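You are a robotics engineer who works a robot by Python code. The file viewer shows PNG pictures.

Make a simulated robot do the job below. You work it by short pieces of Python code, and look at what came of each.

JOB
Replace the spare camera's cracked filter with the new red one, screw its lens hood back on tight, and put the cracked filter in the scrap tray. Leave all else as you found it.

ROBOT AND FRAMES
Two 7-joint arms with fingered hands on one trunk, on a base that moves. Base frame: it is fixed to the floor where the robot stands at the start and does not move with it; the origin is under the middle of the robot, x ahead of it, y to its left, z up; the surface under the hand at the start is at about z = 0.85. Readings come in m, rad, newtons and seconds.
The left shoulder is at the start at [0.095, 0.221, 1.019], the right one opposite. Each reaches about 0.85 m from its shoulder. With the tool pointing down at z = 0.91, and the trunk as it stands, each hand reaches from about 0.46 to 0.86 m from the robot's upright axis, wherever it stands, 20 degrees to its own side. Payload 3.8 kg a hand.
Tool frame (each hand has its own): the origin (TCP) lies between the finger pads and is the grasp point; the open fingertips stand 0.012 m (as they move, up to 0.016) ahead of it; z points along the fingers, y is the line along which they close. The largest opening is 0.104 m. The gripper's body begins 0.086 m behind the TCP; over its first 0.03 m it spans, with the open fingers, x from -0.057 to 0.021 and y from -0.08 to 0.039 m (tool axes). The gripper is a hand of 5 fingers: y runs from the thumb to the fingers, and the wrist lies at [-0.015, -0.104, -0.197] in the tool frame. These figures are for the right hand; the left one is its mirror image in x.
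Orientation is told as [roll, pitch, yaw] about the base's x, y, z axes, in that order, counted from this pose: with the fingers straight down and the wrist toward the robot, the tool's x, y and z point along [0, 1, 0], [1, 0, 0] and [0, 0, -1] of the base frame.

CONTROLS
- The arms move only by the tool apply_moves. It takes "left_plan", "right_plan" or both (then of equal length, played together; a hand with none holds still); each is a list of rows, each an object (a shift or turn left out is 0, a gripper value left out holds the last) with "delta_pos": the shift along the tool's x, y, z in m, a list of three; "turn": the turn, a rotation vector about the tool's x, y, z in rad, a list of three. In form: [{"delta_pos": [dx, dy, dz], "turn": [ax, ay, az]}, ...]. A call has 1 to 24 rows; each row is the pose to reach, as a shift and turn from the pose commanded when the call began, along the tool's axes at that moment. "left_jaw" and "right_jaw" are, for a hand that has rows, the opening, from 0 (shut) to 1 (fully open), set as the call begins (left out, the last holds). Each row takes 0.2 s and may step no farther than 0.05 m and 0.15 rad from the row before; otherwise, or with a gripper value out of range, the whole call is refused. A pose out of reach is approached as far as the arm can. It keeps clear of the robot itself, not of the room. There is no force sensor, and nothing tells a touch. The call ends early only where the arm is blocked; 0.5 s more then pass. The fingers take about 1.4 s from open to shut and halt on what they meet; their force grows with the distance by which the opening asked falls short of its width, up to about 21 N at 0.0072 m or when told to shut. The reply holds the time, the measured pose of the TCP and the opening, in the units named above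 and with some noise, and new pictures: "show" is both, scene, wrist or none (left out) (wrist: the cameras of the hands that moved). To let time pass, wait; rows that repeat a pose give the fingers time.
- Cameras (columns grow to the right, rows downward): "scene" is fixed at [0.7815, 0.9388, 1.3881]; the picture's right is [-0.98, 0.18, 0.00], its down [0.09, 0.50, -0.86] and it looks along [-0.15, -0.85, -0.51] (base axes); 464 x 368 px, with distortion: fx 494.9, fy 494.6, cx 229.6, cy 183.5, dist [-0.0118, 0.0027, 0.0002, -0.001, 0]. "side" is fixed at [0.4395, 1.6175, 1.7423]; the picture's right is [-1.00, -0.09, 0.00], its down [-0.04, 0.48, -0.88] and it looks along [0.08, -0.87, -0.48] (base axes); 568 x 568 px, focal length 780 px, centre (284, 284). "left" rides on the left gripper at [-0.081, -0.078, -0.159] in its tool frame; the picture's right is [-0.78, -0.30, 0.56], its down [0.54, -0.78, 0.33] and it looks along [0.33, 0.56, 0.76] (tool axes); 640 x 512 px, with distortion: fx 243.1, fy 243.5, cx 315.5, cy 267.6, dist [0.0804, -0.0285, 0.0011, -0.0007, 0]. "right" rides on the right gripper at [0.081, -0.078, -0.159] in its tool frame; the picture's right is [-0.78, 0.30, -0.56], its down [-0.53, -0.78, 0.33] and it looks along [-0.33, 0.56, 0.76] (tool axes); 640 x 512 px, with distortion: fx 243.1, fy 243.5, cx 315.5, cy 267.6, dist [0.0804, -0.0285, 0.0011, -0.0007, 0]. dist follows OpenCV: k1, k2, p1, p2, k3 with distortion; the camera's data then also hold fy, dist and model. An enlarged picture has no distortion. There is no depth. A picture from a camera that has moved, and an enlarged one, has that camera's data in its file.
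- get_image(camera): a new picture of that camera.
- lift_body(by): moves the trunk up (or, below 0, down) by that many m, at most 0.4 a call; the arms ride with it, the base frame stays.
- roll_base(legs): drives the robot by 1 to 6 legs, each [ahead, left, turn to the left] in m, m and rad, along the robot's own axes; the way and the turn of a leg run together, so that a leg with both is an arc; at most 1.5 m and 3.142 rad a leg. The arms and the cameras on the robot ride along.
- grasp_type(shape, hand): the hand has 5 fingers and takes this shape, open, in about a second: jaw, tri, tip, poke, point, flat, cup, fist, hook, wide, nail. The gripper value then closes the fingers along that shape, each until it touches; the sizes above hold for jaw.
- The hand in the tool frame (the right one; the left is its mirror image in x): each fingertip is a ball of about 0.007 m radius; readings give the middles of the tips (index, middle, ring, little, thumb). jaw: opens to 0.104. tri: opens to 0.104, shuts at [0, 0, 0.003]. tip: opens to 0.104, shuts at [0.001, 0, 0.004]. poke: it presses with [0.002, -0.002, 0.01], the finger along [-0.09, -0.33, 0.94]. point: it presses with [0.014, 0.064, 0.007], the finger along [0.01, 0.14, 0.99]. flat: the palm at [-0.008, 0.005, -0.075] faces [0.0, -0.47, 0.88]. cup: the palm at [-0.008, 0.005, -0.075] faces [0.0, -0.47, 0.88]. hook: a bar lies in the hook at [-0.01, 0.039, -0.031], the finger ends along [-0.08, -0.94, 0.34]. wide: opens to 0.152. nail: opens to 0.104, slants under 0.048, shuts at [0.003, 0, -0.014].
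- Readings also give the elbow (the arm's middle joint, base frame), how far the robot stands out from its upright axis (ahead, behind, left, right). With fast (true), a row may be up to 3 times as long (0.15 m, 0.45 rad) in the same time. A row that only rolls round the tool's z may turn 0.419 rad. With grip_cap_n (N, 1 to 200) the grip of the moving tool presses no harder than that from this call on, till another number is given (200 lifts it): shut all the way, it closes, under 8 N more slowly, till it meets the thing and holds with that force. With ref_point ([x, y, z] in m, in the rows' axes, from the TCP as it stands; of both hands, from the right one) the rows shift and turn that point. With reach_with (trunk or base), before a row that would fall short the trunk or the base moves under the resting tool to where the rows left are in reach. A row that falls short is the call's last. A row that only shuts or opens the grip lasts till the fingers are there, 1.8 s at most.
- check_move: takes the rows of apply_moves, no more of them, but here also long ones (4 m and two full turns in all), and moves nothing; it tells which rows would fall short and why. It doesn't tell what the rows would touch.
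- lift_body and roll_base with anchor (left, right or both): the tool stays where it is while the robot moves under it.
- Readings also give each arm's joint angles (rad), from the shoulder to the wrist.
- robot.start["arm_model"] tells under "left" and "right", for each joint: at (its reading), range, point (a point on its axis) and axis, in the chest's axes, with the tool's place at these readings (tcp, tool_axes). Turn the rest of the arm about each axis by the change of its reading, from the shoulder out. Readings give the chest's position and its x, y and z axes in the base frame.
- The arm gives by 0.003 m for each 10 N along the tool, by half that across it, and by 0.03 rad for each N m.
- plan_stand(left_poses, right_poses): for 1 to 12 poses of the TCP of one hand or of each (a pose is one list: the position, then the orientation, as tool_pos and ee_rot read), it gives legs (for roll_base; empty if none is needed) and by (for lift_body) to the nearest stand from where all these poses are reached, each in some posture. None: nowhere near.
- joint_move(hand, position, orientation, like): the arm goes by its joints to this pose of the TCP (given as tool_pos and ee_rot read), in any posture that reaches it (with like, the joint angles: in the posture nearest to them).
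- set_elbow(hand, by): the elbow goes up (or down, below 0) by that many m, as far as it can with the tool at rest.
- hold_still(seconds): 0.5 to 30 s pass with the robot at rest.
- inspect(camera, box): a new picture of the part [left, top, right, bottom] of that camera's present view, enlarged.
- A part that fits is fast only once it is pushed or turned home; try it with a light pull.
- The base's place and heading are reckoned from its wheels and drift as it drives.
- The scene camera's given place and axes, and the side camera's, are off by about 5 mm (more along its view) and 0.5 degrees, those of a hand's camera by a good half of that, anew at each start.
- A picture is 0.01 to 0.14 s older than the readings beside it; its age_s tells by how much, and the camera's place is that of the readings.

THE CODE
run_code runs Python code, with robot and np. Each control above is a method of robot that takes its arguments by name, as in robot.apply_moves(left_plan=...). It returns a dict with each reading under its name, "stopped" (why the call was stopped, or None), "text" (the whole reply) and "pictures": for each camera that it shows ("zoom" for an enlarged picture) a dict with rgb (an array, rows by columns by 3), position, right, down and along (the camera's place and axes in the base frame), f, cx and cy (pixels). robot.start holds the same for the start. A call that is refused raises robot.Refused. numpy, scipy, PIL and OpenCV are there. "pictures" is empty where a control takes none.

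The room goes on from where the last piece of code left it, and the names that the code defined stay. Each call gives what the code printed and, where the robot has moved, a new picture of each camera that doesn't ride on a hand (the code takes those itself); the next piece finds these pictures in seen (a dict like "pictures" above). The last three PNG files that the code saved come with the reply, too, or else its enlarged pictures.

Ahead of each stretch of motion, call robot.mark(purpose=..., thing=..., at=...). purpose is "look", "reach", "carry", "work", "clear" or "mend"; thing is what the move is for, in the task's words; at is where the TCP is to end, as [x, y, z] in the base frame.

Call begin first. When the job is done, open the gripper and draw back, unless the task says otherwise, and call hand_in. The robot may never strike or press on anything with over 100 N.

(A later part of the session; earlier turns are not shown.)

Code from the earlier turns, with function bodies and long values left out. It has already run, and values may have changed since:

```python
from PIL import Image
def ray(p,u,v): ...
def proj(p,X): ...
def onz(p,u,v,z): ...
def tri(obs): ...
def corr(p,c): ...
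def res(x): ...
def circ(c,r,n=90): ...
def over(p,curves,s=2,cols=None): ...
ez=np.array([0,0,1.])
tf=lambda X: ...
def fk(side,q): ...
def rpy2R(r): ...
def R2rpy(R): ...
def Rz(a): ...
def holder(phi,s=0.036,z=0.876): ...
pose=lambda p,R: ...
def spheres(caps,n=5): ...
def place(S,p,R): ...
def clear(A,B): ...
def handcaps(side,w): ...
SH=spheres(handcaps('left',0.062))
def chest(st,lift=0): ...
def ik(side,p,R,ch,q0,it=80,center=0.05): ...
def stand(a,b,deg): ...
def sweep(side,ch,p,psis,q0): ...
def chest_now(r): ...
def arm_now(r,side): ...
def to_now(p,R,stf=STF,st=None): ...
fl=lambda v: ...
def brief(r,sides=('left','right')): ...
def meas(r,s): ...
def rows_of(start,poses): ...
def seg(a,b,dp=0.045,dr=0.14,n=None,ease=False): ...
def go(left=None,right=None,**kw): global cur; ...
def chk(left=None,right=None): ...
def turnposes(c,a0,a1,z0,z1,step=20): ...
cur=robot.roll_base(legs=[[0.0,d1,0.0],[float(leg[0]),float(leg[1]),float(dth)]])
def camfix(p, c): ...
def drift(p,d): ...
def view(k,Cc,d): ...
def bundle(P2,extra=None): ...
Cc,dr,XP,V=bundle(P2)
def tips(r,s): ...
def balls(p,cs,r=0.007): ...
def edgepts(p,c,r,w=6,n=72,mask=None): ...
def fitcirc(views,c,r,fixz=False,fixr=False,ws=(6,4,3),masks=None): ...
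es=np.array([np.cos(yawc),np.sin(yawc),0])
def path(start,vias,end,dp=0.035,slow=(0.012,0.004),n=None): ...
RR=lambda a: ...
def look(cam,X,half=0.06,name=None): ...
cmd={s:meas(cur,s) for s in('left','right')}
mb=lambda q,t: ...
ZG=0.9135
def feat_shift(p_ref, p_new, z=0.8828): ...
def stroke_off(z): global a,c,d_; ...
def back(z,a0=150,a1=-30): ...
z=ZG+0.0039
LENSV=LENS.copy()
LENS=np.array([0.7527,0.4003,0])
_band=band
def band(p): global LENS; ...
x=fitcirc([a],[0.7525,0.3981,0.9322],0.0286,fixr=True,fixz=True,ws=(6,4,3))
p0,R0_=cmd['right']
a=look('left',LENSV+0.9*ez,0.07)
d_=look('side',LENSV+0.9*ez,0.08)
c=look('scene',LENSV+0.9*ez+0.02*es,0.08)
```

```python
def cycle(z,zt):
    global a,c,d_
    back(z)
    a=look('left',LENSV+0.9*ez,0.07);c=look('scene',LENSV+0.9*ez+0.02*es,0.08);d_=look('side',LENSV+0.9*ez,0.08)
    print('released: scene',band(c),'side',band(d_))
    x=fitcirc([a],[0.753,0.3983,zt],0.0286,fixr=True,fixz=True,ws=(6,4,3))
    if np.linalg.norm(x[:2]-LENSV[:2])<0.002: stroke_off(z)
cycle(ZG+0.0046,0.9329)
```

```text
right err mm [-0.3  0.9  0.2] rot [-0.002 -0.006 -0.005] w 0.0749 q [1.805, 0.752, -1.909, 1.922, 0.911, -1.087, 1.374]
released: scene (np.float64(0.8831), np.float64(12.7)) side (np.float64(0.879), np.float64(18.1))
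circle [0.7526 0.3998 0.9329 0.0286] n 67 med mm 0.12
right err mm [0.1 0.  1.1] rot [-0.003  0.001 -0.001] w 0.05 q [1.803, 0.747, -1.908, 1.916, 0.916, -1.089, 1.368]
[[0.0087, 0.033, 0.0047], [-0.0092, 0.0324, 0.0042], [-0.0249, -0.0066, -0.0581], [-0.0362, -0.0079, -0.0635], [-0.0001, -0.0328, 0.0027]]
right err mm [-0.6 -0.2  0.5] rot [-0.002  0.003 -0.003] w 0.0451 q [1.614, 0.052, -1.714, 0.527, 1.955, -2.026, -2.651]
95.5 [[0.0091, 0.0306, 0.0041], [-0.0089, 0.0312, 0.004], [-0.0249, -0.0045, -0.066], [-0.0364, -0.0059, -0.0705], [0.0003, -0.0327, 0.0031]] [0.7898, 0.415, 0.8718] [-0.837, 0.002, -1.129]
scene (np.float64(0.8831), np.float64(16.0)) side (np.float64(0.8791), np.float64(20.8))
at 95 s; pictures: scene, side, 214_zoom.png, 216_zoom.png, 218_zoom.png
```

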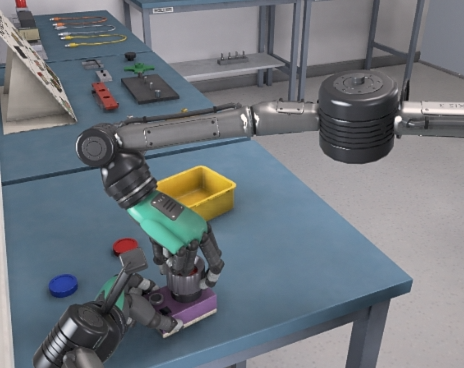

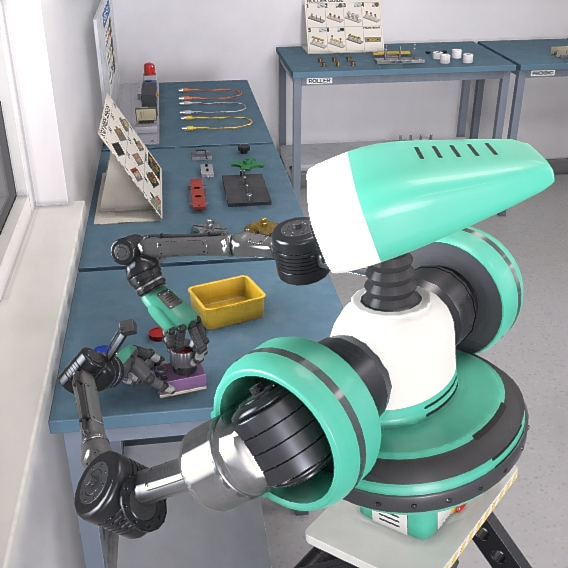

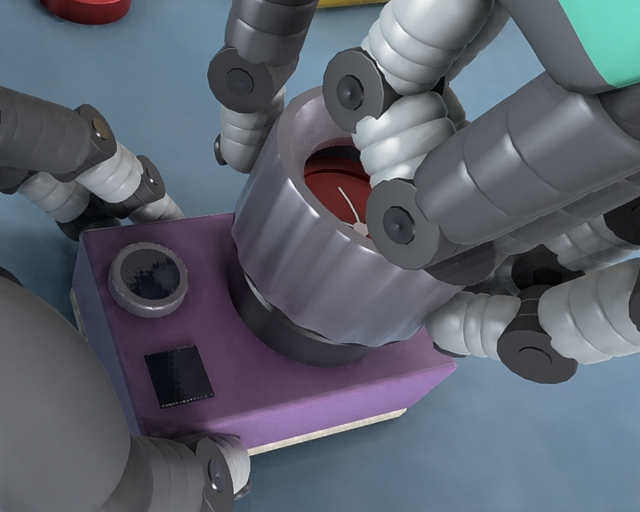

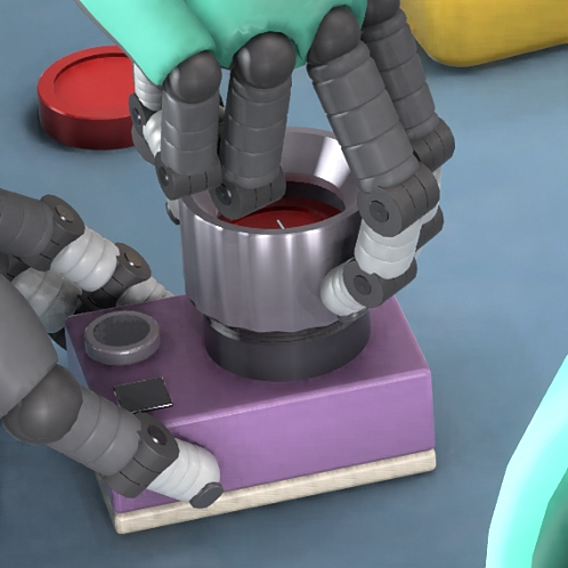

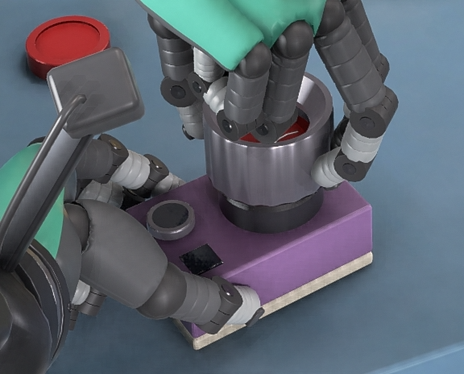

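```python
free_cmd=cmd['right'];free_meas=meas(cur,'right');a_free=a
b_free=look('right',LENSV+0.91*ez,0.07)
print(free_cmd[0],free_meas[0])
Hheld=lambda:place(SH,*meas(cur,'left'))
def clr(pl,w=0.06):
    S=spheres(handcaps('right',w));H=Hheld();return [int(1000*clear(place(S,p,R),H)[0]) for p,R in pl]
def yawpath(P,a0,a1):
    n=len(P);return [(np.array(p),RR(a0+(a1-a0)*(i+1)/n)) for i,p in enumerate(P)]
ZT=0.849
SPOT=np.array([0.655,0.315,0]);p0=free_cmd[0]
up=[(p0+ez*d,RR(150)) for d in(0.004,0.010,0.018,0.03)]
zset=ZT+0.0187
tr=path(up[-1],[p0+np.array([-0.012,-0.010,0.048]),SPOT+np.array([0.02,0.018,0.95]),SPOT+0.91*ez],(SPOT+(zset+0.012)*ez,RR(150)),n=16,slow=())
tr=yawpath([p for p,R in tr],150,25)
pl=up+tr
print(len(pl),clr(pl));print(np.array([p for p,R in pl]))
r=chk(right=pl+[(SPOT+zset*ez,RR(25))])
```

```text
[0.7527 0.4003 0.9209] [0.7521 0.4001 0.9214]
20 [26, 30, 35, 41, 55, 63, 74, 85, 98, 104, 107, 110, 110, 111, 110, 108, 107, 103, 98, 93]
[[0.7527 0.4003 0.9249]
 [0.7527 0.4003 0.9309]
 [0.7527 0.4003 0.9389]
 [0.7527 0.4003 0.9509]
 [0.7478 0.3963 0.9613]
 [0.7409 0.3905 0.9689]
 [0.7317 0.3826 0.9683]
 [0.7225 0.3747 0.967 ]
 [0.7135 0.3668 0.9651]
 [0.7045 0.359  0.9627]
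 [0.6956 0.3512 0.9598]
 [0.6868 0.3435 0.9564]
 [0.6783 0.3359 0.9521]
 [0.6705 0.329  0.9459]
 [0.6642 0.3233 0.9373]
 [0.659  0.3186 0.9273]
 [0.6556 0.3155 0.9161]
 [0.655  0.315  0.904 ]
 [0.655  0.315  0.8919]
 [0.655  0.315  0.8797]]
every row is in reach
right fingertips at the last pose, as now bent (base frame): [[0.679, 0.337, 0.864], [0.687, 0.32, 0.864], [0.662, 0.291, 0.934], [0.665, 0.28, 0.939], [0.625, 0.303, 0.865]]
at 95 s; pictures: scene, side, 221_zoom.png
```

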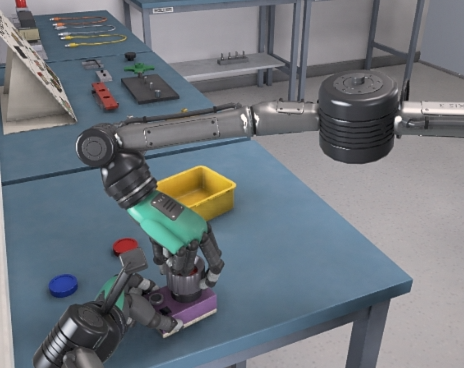

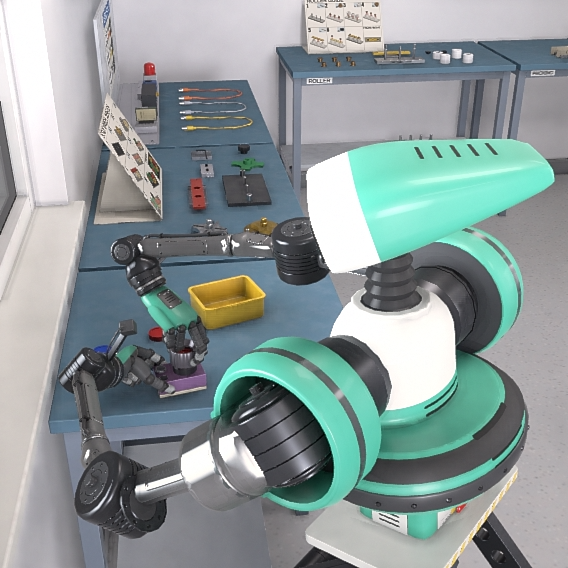

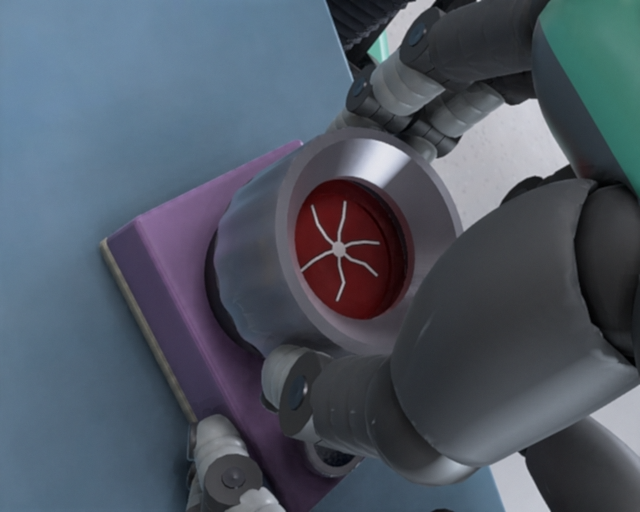

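```python
robot.mark(purpose='carry',thing='lens hood',at=fl(SPOT+zset*ez))
go(right=up)
a=look('left',LENSV+0.91*ez,0.06);d_=look('side',LENSV+0.915*ez,0.07);c=look('scene',LENSV+0.915*ez,0.065)
```

```text
right err mm [ 0.1  0.1 -0. ] rot [-0.003  0.003 -0.007] w 0.0451 q [1.723, 0.075, -1.869, 0.593, 2.143, -2.019, -2.625]
at 97 s; pictures: scene, side, 226_zoom.png, 228_zoom.png, 230_zoom.png
```

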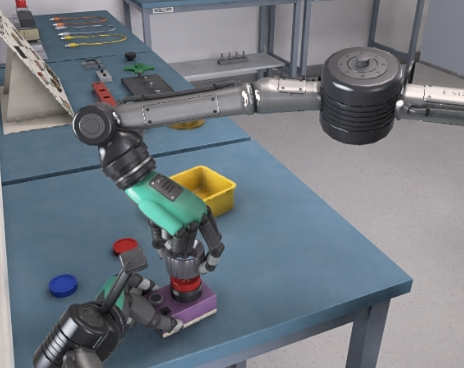

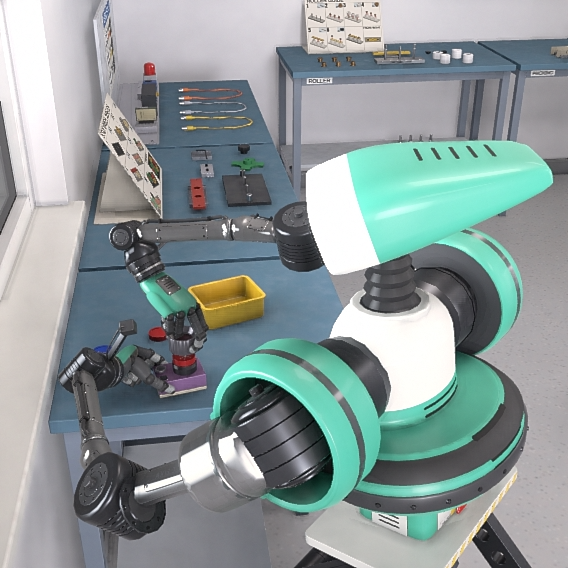

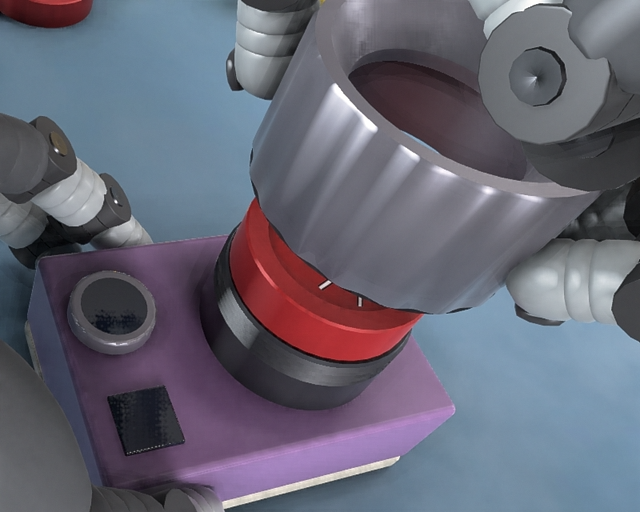

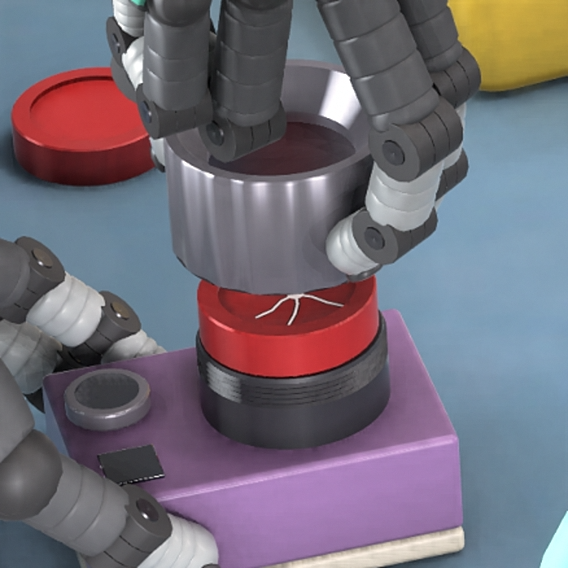

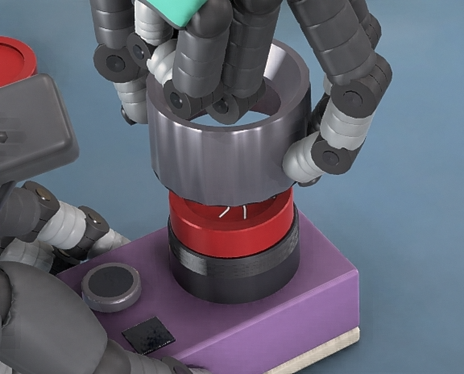

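```python
a_up,d_up,c_up=a,d_,c
zset=0.8668
go(right=tr+[(SPOT+(zset+0.004)*ez,RR(25)),(SPOT+zset*ez,RR(25))])
a=look('left',SPOT+0.865*ez,0.06);c=look('scene',SPOT+0.87*ez,0.065);b=look('right',SPOT+0.865*ez,0.06)
```

```text
right err mm [-1.1 -0.2 -0.4] rot [ 0.    -0.001 -0.004] w 0.0451 q [1.81, 1.147, -2.075, 1.777, 1.939, -0.609, -0.627]
at 101 s; pictures: scene, side, 234_zoom.png, 236_zoom.png, 238_zoom.png
```

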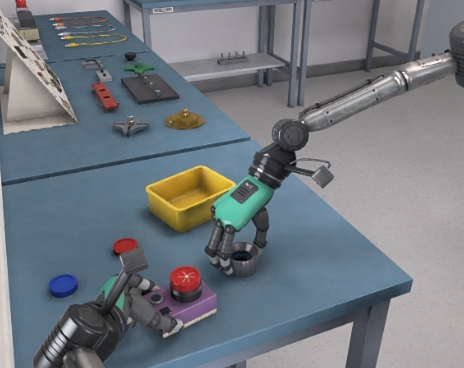

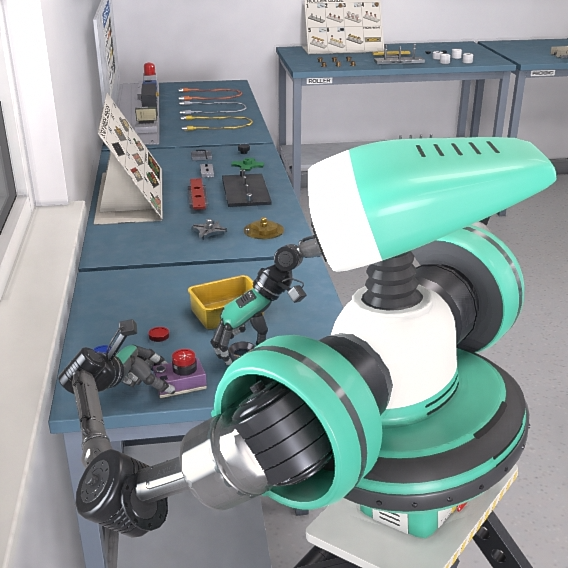

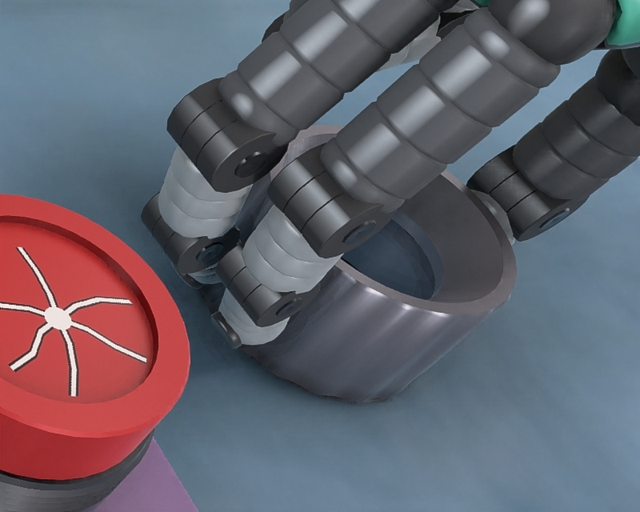

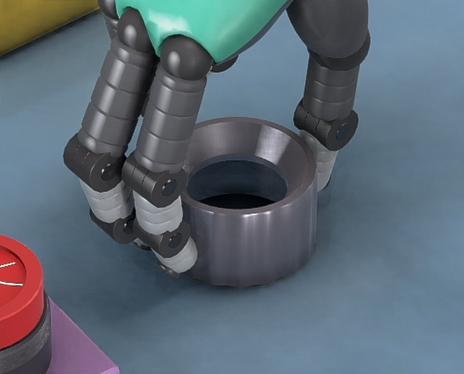

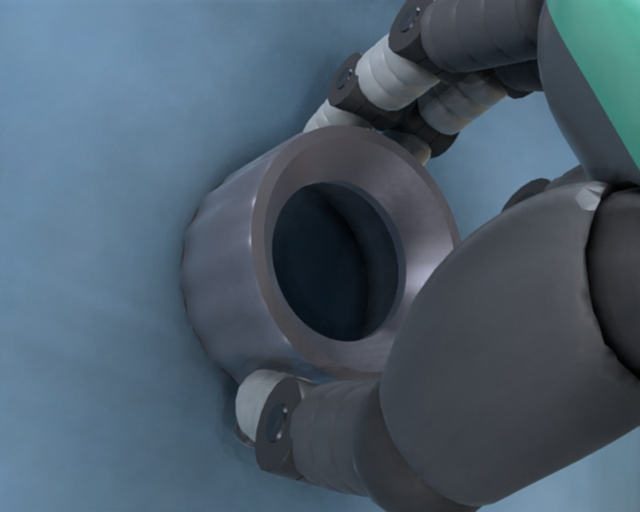

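```python
b_set=b;set_meas=meas(cur,'right')
a=look('left',LENSV+0.9*ez,0.05);c=look('scene',LENSV+0.9*ez,0.05);d_=look('side',LENSV+0.9*ez,0.075)
a_ref,c_ref,d_ref=a,c,d_
xf=fitcirc([a],[0.753,0.399,0.9158],0.022,fixz=True,ws=(10,6,4,3))
xc=fitcirc([c],[0.754,0.399,0.9158],0.022,fixz=True,ws=(8,6,4,3))
xd=fitcirc([d_],[0.754,0.403,0.9158],0.022,fixz=True,ws=(10,6,4,3))
for n,p,x in(('oa',a,xf),('oc',c,xc),('od',d_,xd)):
    h=x[:3];Image.fromarray(over(p,[circ(h,x[3]),circ(h-[0,0,0.011],x[3]),circ([h[0],h[1],0.883],0.0237)])).save(n+'.png')
```

```text
circle [0.7529 0.4001 0.9158 0.0225] n 67 med mm 0.03
circle [0.7544 0.4    0.9158 0.0218] n 71 med mm 0.05
circle [0.7542 0.4001 0.9158 0.022 ] n 71 med mm 0.07
at 101 s; pictures: oa.png, oc.png, od.png
```

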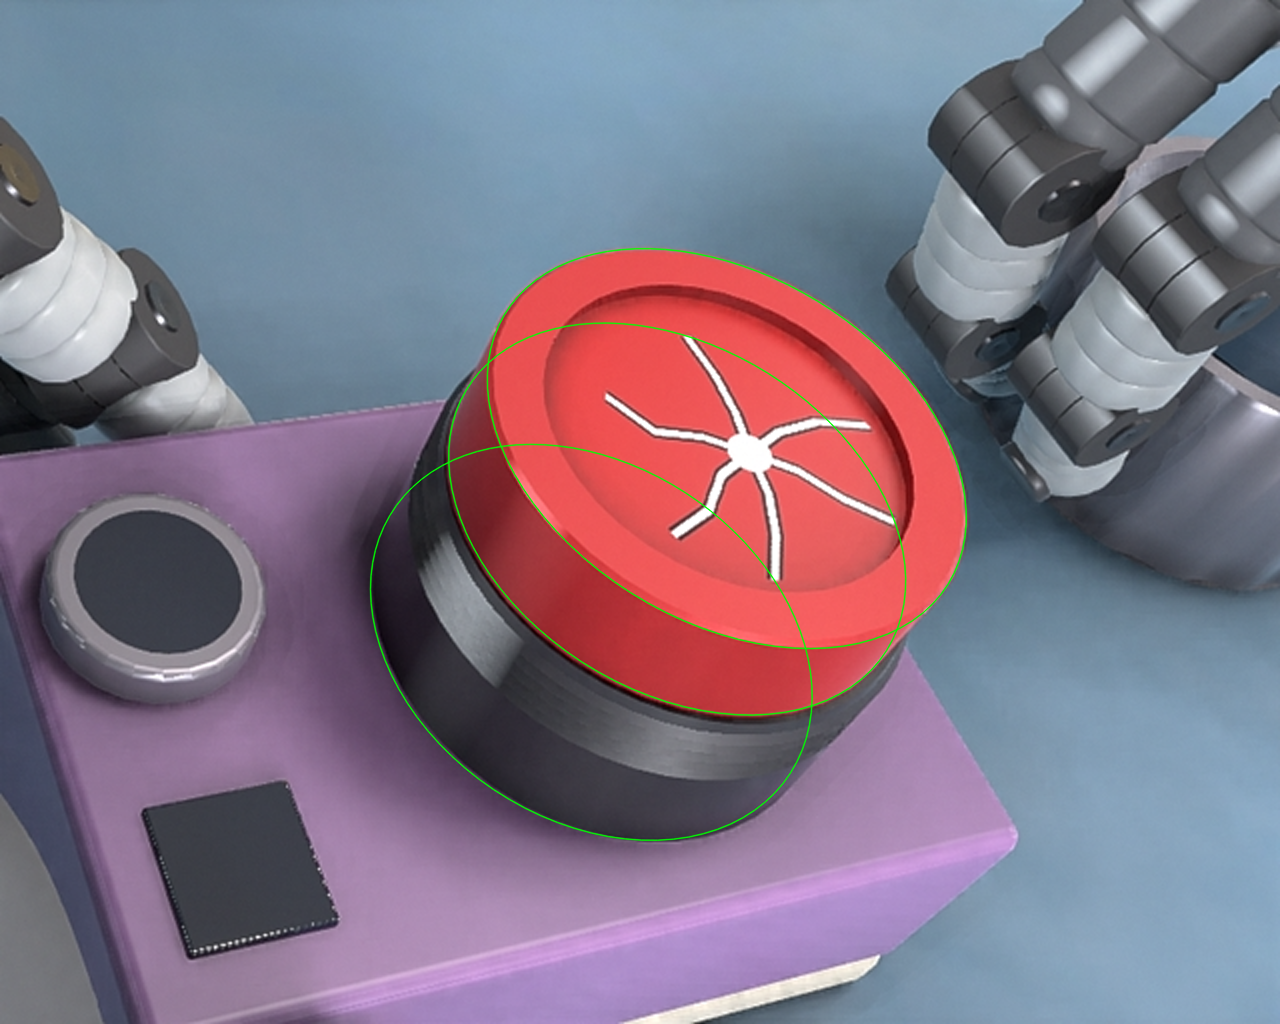

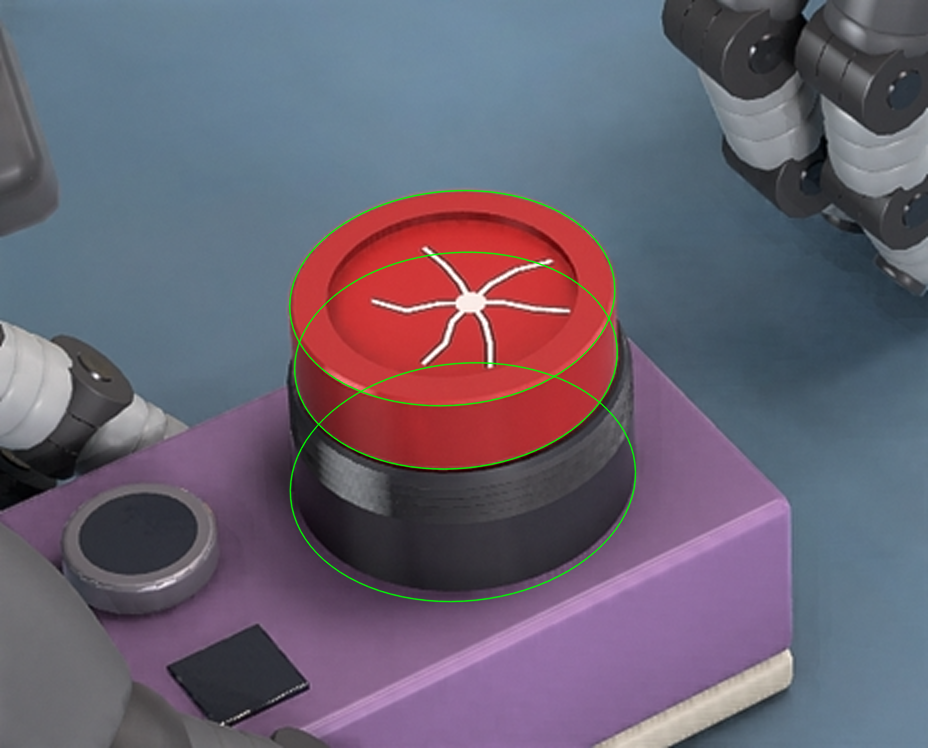

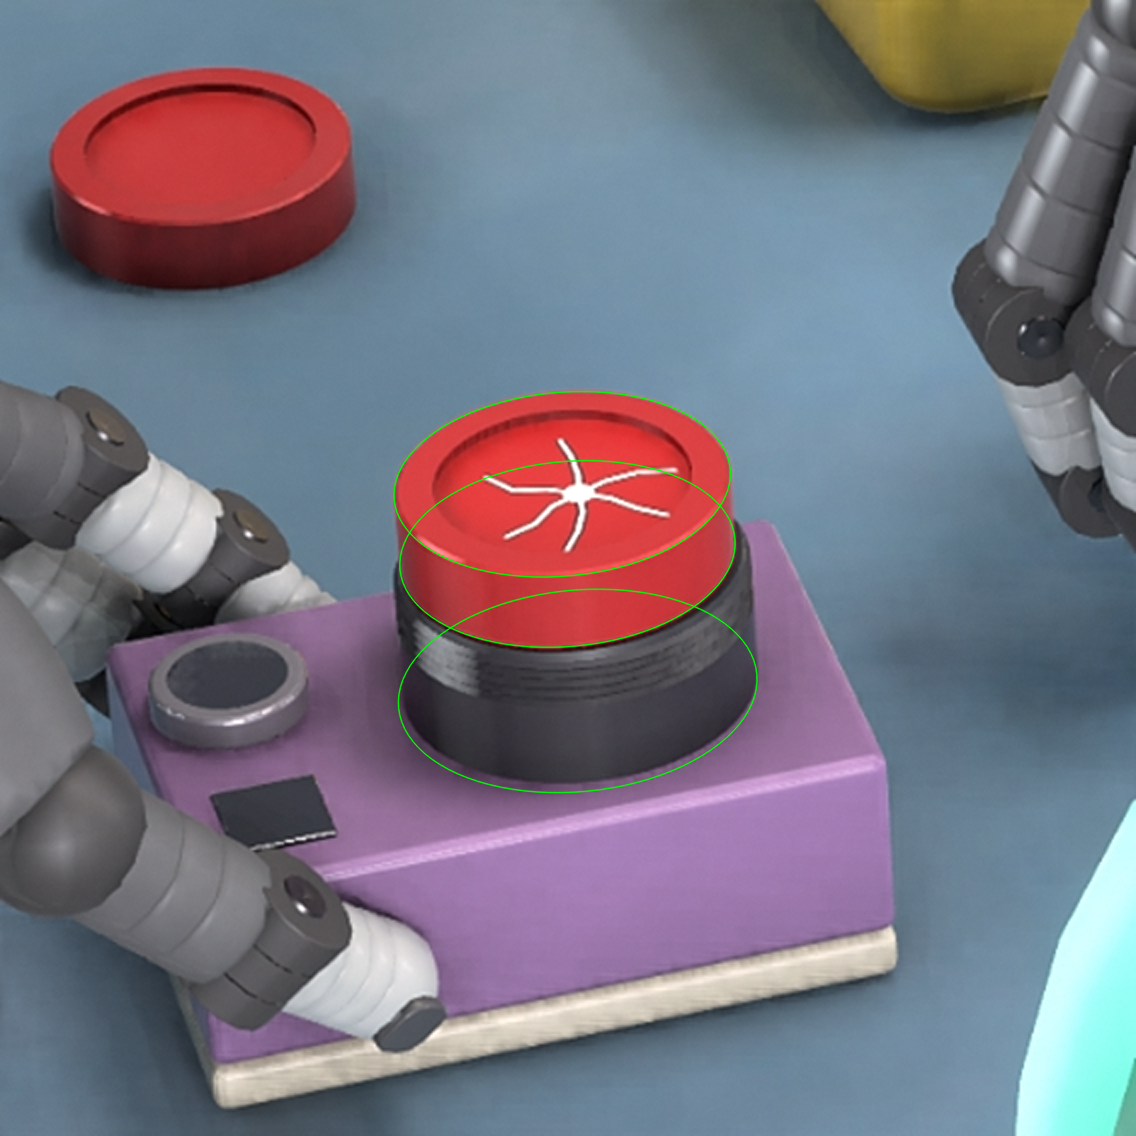

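```python
robot.mark(purpose='clear',thing='lens hood',at=fl(SPOT+0.91*ez))
ZF=0.9162;PSF=-25
rel=[(SPOT+(zset-0.0005)*ez,RR(25))]*2
pf=(LENS+ZF*ez,RR(PSF))
mv=path(rel[-1],[SPOT+0.90*ez,SPOT+np.array([0.022,0.02,0.942]),LENS+np.array([-0.02,-0.017,0.955]),LENS+0.942*ez],pf,dp=0.025,slow=(0.010,0.004))
mv=[(p,RR(25+(PSF-25)*min(1,max(0,(i-0.5)/7)))) for i,(p,R) in enumerate(mv)]
print(clr(mv,0.075));print(np.array([p for p,R in mv]))
r=chk(right=rel+mv)
if r['text'].startswith('every'):
    go(right=rel+mv[:2],right_jaw=0.7)
    robot.mark(purpose='reach',thing='cracked filter',at=fl(pf[0]))
    go(right=mv[2:],right_jaw=0.6)
    a=look('left',LENSV+0.91*ez,0.06);b=look('right',LENSV+0.91*ez,0.06);d_=look('side',LENSV+0.91*ez,0.075)
```

```text
[94, 97, 92, 85, 75, 65, 52, 35, 21, 16, 13]
[[0.655  0.315  0.8891]
 [0.6569 0.3167 0.9115]
 [0.666  0.3251 0.9305]
 [0.6797 0.3374 0.9434]
 [0.6962 0.3519 0.9495]
 [0.7132 0.3666 0.9533]
 [0.7305 0.3814 0.955 ]
 [0.7471 0.3956 0.9496]
 [0.7527 0.4003 0.9302]
 [0.7527 0.4003 0.9202]
 [0.7527 0.4003 0.9162]]
every row is in reach
right fingertips at the last pose, as now bent (base frame): [[0.785, 0.395, 0.913], [0.777, 0.379, 0.913], [0.739, 0.379, 0.983], [0.732, 0.37, 0.988], [0.723, 0.414, 0.914]]
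right err mm [-0.1  1.2 -0.5] rot [-0.001 -0.001 -0.002] w 0.073 q [1.958, 1.183, -2.103, 1.857, 1.874, -0.674, -0.454]
right err mm [-0.4 -0.6 -1.8] rot [ 0.001  0.003 -0.002] w 0.0618 q [1.957, 0.719, -2.089, 1.916, 0.986, -0.934, 1.346]
at 105 s; pictures: scene, side, 250_zoom.png, 252_zoom.png, 254_zoom.png
```

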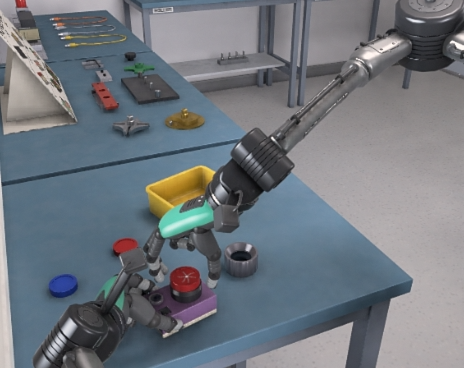

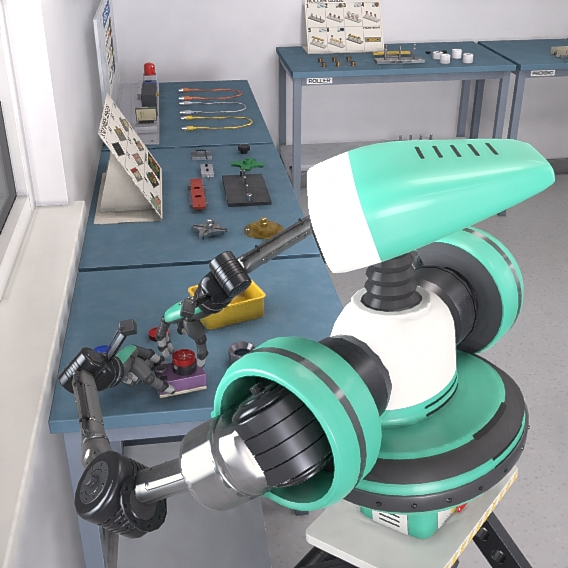

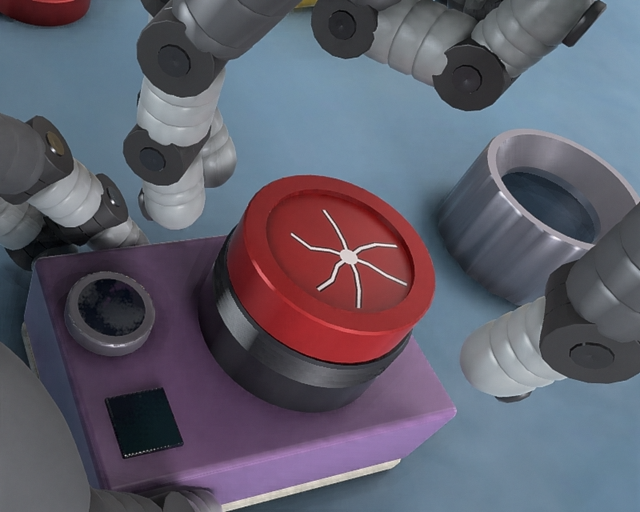

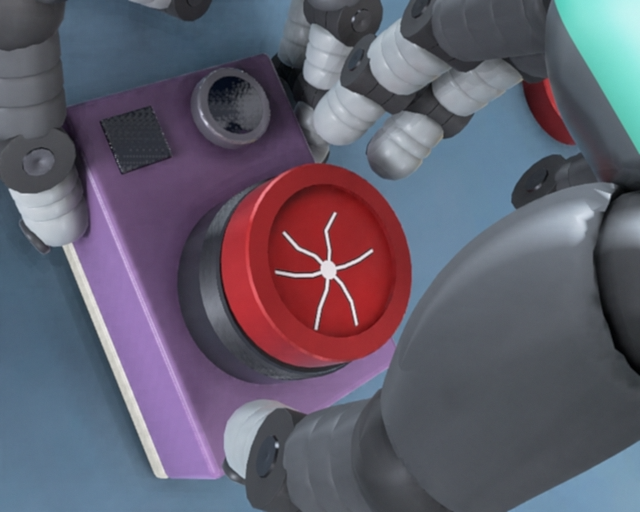

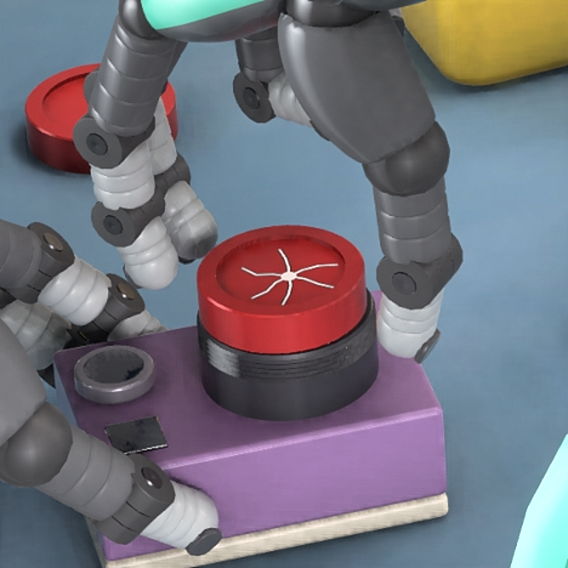

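```python
b_fref=b;fref_meas=meas(cur,'right')
xr=fitcirc([b],[0.7527,0.3990,0.9158],0.0222,fixz=True,ws=(12,8,5,3))
xr2=fitcirc([b],xr[:3],0.022,fixr=True,ws=(4,3))
xl2=fitcirc([a],xf[:3],0.022,fixr=True,ws=(4,3))
xlr=fitcirc([a,b],xf[:3],0.022,ws=(8,5,3))
print('TCP',fref_meas[0])
TC={}
for nm,o in dict(t1=[('z4',50,150),('z5',52,200),('z9',405,290),('y3',270,140)],t2=[('z4',180,240),('z5',160,333),('z9',255,247),('y3',352,275)],t3=[('z4',401,140),('z5',509,245),('z9',268,441),('y3',595,262)],t4=[('z4',268,63),('z5',395,124),('z9',429,462)]).items():
    TC[nm]=tri([(V[z],u,v) for z,u,v in o])[0]
tc=sum(TC.values())/4;d=TC['t1']-TC['t4']+TC['t2']-TC['t3'];ty=np.arctan2(d[1],d[0]);print(tc,np.degrees(ty))
def rect(c,yaw,l,w,z):
    P=np.array([[l,w],[l,-w],[-l,-w],[-l,w],[l,w]])/2
    return np.c_[P@Rz(yaw)[:2,:2].T+c[:2],np.full(5,z)]
cv=[rect(tc,ty,0.149,0.116,0.901),rect(tc,ty,0.137,0.104,0.901),rect(tc,ty,0.137,0.104,0.852)]
for k in('z9','z5'):Image.fromarray(over(V[k],cv,1)).save(f'o_{k}.png')
Image.fromarray(over(b,[circ(xr[:3],xr[3])],1)).save('ob.png')
robot.mark(purpose='reach',thing='cracked filter',at=fl(pf[0]))
go(right=[(pf[0]+0.001*ez,pf[1])],right_jaw=0.0,grip_cap_n=10)
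print(cur['right_fingertips'],cur['left_grip_width'])
```

```text
circle [0.7527 0.3987 0.9158 0.022 ] n 68 med mm 0.08
circle [0.7527 0.3988 0.9159 0.022 ] n 68 med mm 0.1
circle [0.7536 0.4012 0.9171 0.022 ] n 69 med mm 0.2
circle [0.7527 0.3988 0.9149 0.0225] n 115 med mm 0.2
TCP [0.7523 0.3997 0.9144]
[0.7176 0.1212 0.9018] 32.83091726292563
right err mm [0.5 1.4 0.1] rot [ 0.002  0.002 -0.011] w 0.0451 q [1.958, 0.717, -2.084, 1.918, 0.988, -0.942, 1.354]
[[0.0085, 0.0285, 0.0041], [-0.009, 0.0285, 0.0036], [-0.0253, -0.0073, -0.0561], [-0.0355, -0.0084, -0.0617], [0.0, -0.0307, 0.0025]] 0.0519
at 106 s; pictures: scene, side, o_z9.png, o_z5.png, ob.png
```

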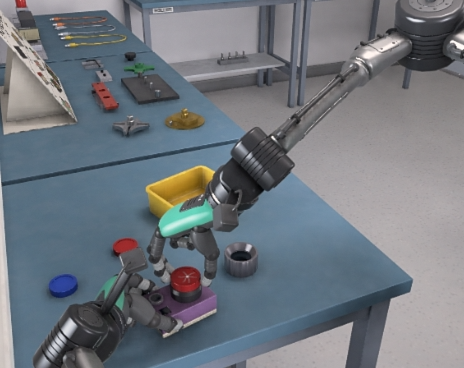

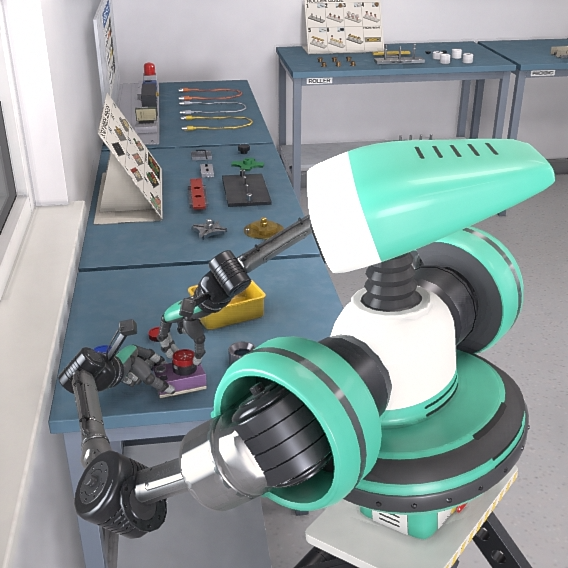

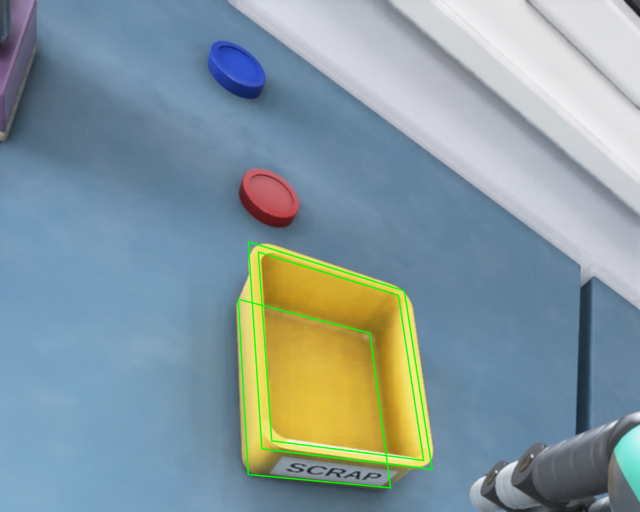

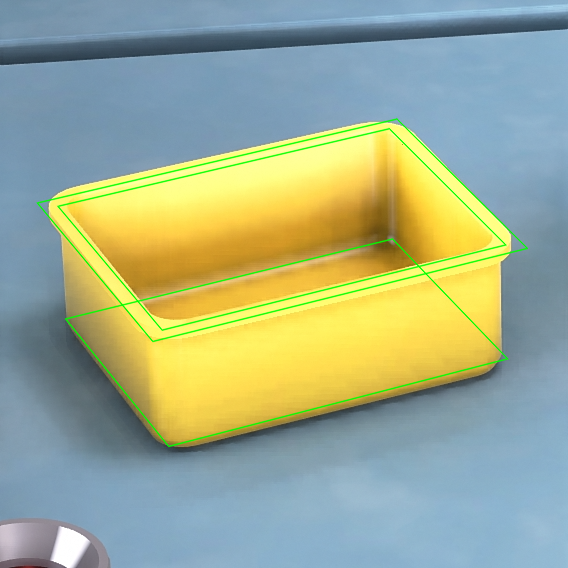

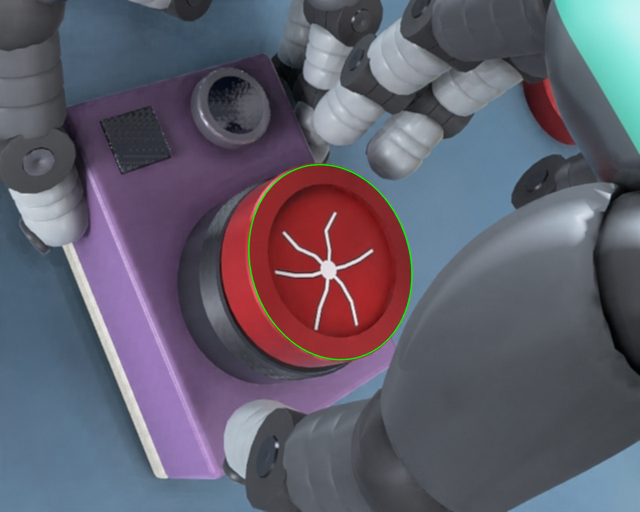

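```python
def trayclear(p,R,w):
    S=place(spheres(handcaps('right',w),8),p,R);L=(S[:,:3]-np.r_[tc[:2],0])@Rz(ty)
    dx=np.abs(L[:,0])-0.0705;dy=np.abs(L[:,1])-0.0545
    d2=np.where((dx<0)&(dy<0),-np.maximum(dx,dy),np.hypot(np.maximum(dx,0),np.maximum(dy,0)))
    d=np.hypot(np.maximum(d2-0.004,0),np.maximum(L[:,2]-0.902,0))-S[:,3];return round(d.min()*1000,1)
for ps in(0,15,25,33):
  for ox,oy in[(0.012,-0.008),(0.016,-0.012)]:
    R=RR(ps);p=np.r_[tc[:2],0.8652]+R[:,0]*ox+R[:,1]*oy;print(ps,ox,oy,trayclear(p,R,0.062))
PST=20;R=RR(PST);pT=np.r_[tc[:2],0.8652]+R[:,0]*0.015+R[:,1]*-0.011
p0=cmd['right'][0]
up=[(p0+ez*d,RR(PSF)) for d in(0.005,0.016)]
mv=path(up[-1],[p0+np.array([-0.005,-0.02,0.042]),np.r_[(p0[:2]+pT[:2])/2,0.968],np.r_[pT[:2]+[0.003,0.025],0.95],np.r_[pT[:2],0.91]],(pT,R),dp=0.034,slow=(0.012,0.004))
mv=[(p,RR(PSF+(PST-PSF)*min(1,max(0,(i+0.0)/8)))) for i,(p,_) in enumerate(mv)]
print(clr(mv,0.046),[trayclear(p,R_,0.046) for p,R_ in mv]);print(np.array([p for p,R_ in mv]))
r=chk(right=up+mv)
```

```text
0 0.012 -0.008 3.0
0 0.016 -0.012 -0.9
15 0.012 -0.008 6.9
15 0.016 -0.012 6.3
25 0.012 -0.008 9.1
25 0.016 -0.012 6.6
33 0.012 -0.008 7.7
33 0.016 -0.012 4.4
[51, 64, 81, 102, 125, 149, 174, 197, 212, 218, 210, 208, 208] [np.float64(149.2), np.float64(130.7), np.float64(107.2), np.float64(85.3), np.float64(66.9), np.float64(53.9), np.float64(48.2), np.float64(41.3), np.float64(29.6), np.float64(17.9), np.float64(16.4), np.float64(13.0), np.float64(11.1)]
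[[0.7483 0.3829 0.9582]
 [0.7424 0.3529 0.9636]
 [0.7372 0.3224 0.9663]
 [0.732  0.2917 0.9676]
 [0.7265 0.2611 0.968 ]
 [0.7201 0.2307 0.9662]
 [0.7136 0.2006 0.9622]
 [0.7075 0.1709 0.9553]
 [0.7036 0.1448 0.94  ]
 [0.7021 0.1316 0.9123]
 [0.7021 0.1315 0.8812]
 [0.7021 0.1315 0.8692]
 [0.7021 0.1315 0.8652]]
every row is in reach
right fingertips at the last pose, as now bent (base frame): [[0.722, 0.149, 0.862], [0.729, 0.132, 0.862], [0.703, 0.106, 0.922], [0.705, 0.095, 0.928], [0.673, 0.122, 0.863]]
at 106 s; pictures: scene, side
```

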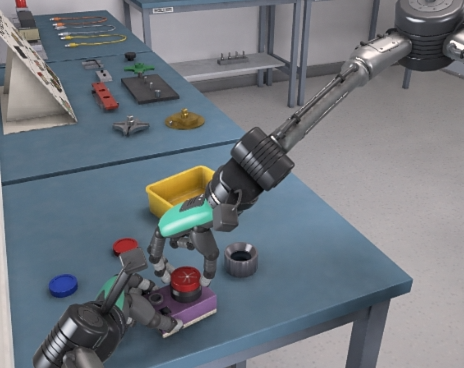

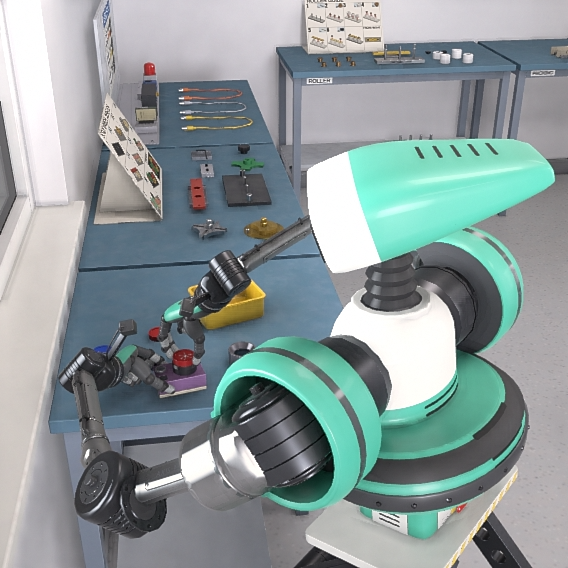

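```python
b_fgrip=look('right',LENSV+0.91*ez,0.06);fgrip_meas=meas(cur,'right')
PST=25;R=RR(PST);pT=np.r_[tc[:2],0.8652]+R[:,0]*0.012+R[:,1]*-0.008
mv=path(up[-1],[p0+np.array([-0.005,-0.02,0.042]),np.r_[(p0[:2]+pT[:2])/2,0.968],np.r_[pT[:2]+[0.003,0.025],0.95],np.r_[pT[:2],0.91]],(pT,R),dp=0.034,slow=(0.012,0.004))
mv=[(p,RR(PSF+(PST-PSF)*min(1,max(0,(i+0.0)/8)))) for i,(p,_) in enumerate(mv)]
r=chk(right=up+mv)
robot.mark(purpose='carry',thing='cracked filter',at=fl(pT))
go(right=up+mv[:1])
if cur['right_grip_width']>0.04 and r['text'].startswith('every'):
    go(right=mv[1:])
a=look('left',LENSV+0.9*ez,0.05);b=look('right',pT,0.09);c=look('scene',pT+0.02*ez,0.10)
```

```text
every row is in reach
right fingertips at the last pose, as now bent (base frame): [[0.724, 0.148, 0.862], [0.732, 0.132, 0.862], [0.708, 0.103, 0.922], [0.712, 0.093, 0.928], [0.678, 0.117, 0.863]]
right err mm [ 1.8 -0.3  0.1] rot [ 0.001  0.    -0.007] w 0.0375 q [2.066, 0.778, -2.075, 1.932, 1.119, -0.956, 1.236]
at 107 s; pictures: scene, side, 265_zoom.png, 267_zoom.png, 269_zoom.png
```

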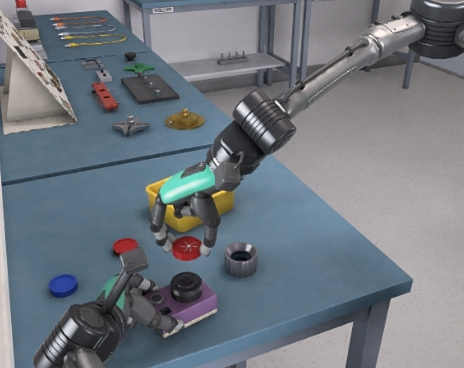

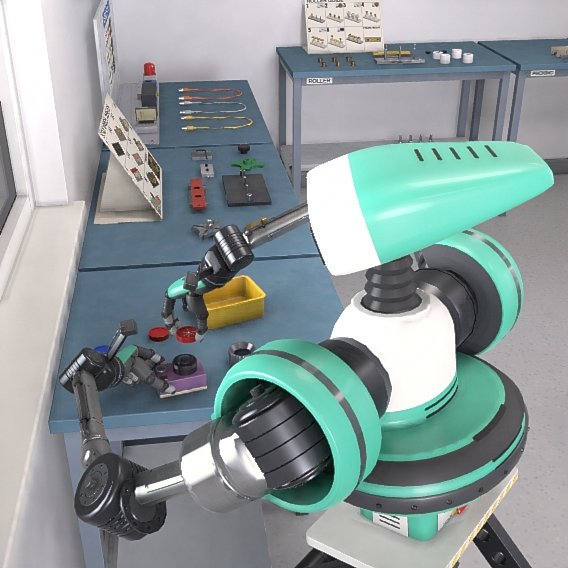

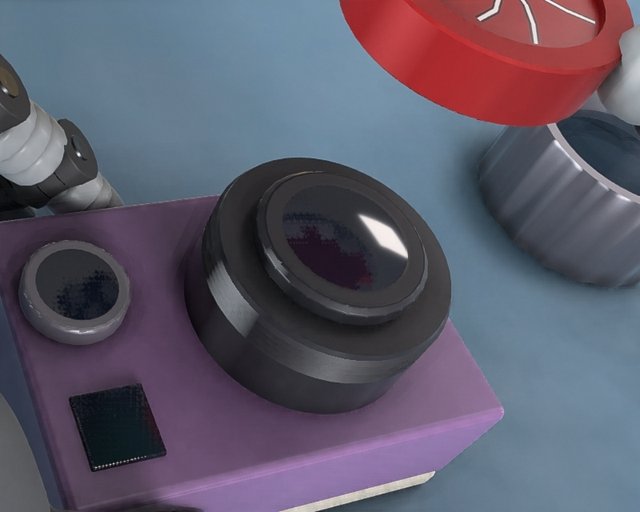

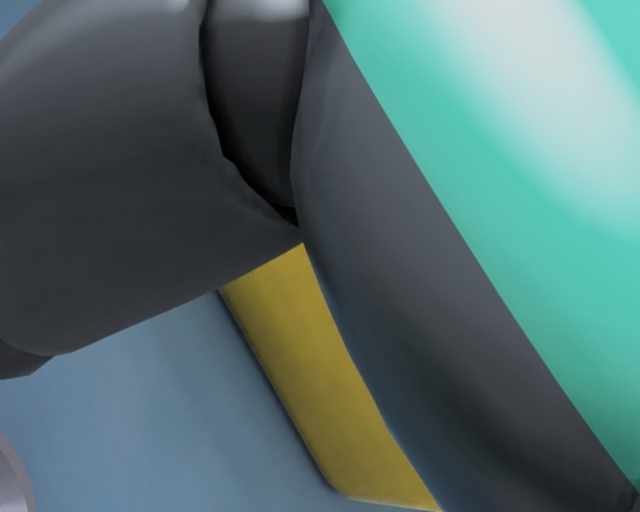

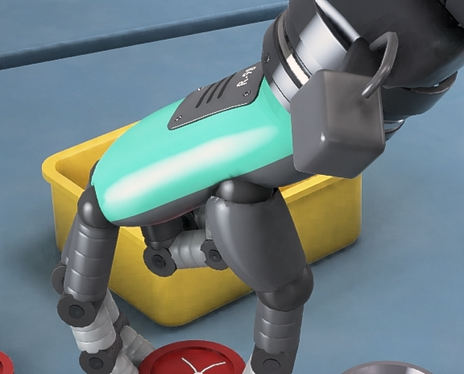

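```python
a_bare=a
pR,RRm=meas(cur,'right');print(cur['right_fingertips'])
b=look('right',pR-0.005*ez,0.06);d_=look('side',pR-0.02*ez,0.075);a=look('left',pR-0.005*ez,0.05)
x=fitcirc([b],pR+[0,-0.002,-0.0015],0.022,fixr=True,ws=(10,6,4,3));print('in tool',RRm.T@(x[:3]-pR),'before lift',fgrip_meas[1].T@(xr[:3]-fgrip_meas[0]))
Image.fromarray(over(b,[circ(x[:3],x[3])],1)).save('ob.png');Image.fromarray(d_['rgb']).save('od.png');Image.fromarray(a['rgb']).save('oa.png')
```

```text
[[0.0092, 0.0242, 0.0043], [-0.0089, 0.025, 0.0035], [-0.0256, -0.0067, -0.0623], [-0.0354, -0.0068, -0.0678], [-0.0003, -0.0278, 0.0029]]
circle [0.7487 0.3809 0.9578 0.022 ] n 67 med mm 0.11
in tool [-0.0019 -0.0006  0.0006] before lift [-0.0029  0.0009  0.0015]
at 107 s; pictures: ob.png, od.png, oa.png
```

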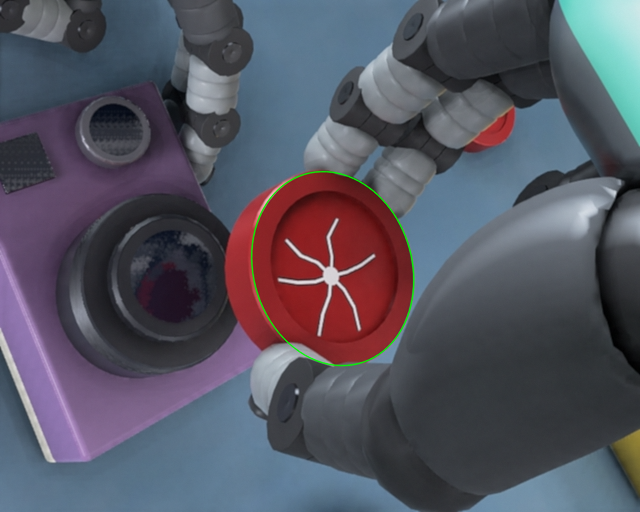

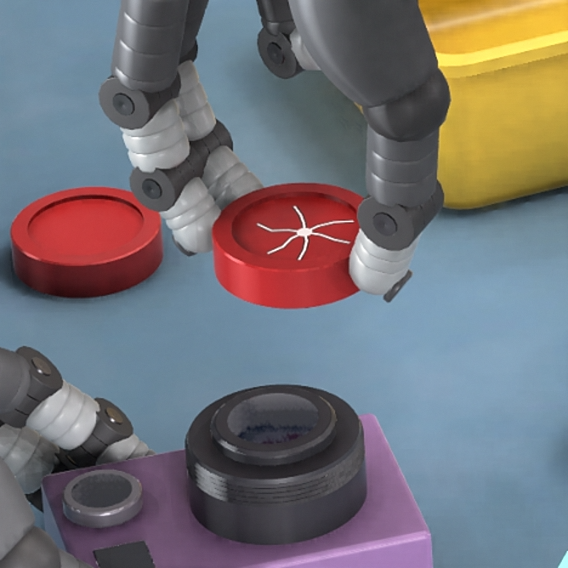

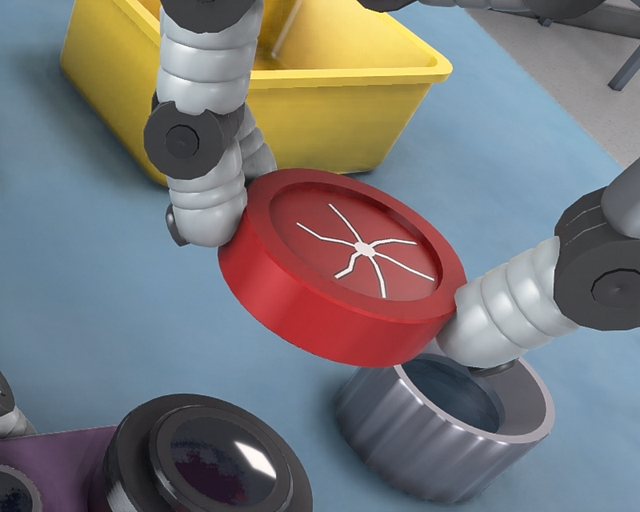

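```python
mv[-1]=(mv[-1][0]-0.0007*ez,mv[-1][1])
go(right=mv[1:])
b=look('right',pT,0.09);c=look('scene',pT+0.03*ez,0.10)
```

```text
right err mm [-1.5 -0.7  0.2] rot [-0.002  0.001 -0.01 ] w 0.0371 q [1.522, 0.737, -1.707, 0.646, 2.335, -1.089, -1.318]
at 110 s; pictures: scene, side, 279_zoom.png, 281_zoom.png
```

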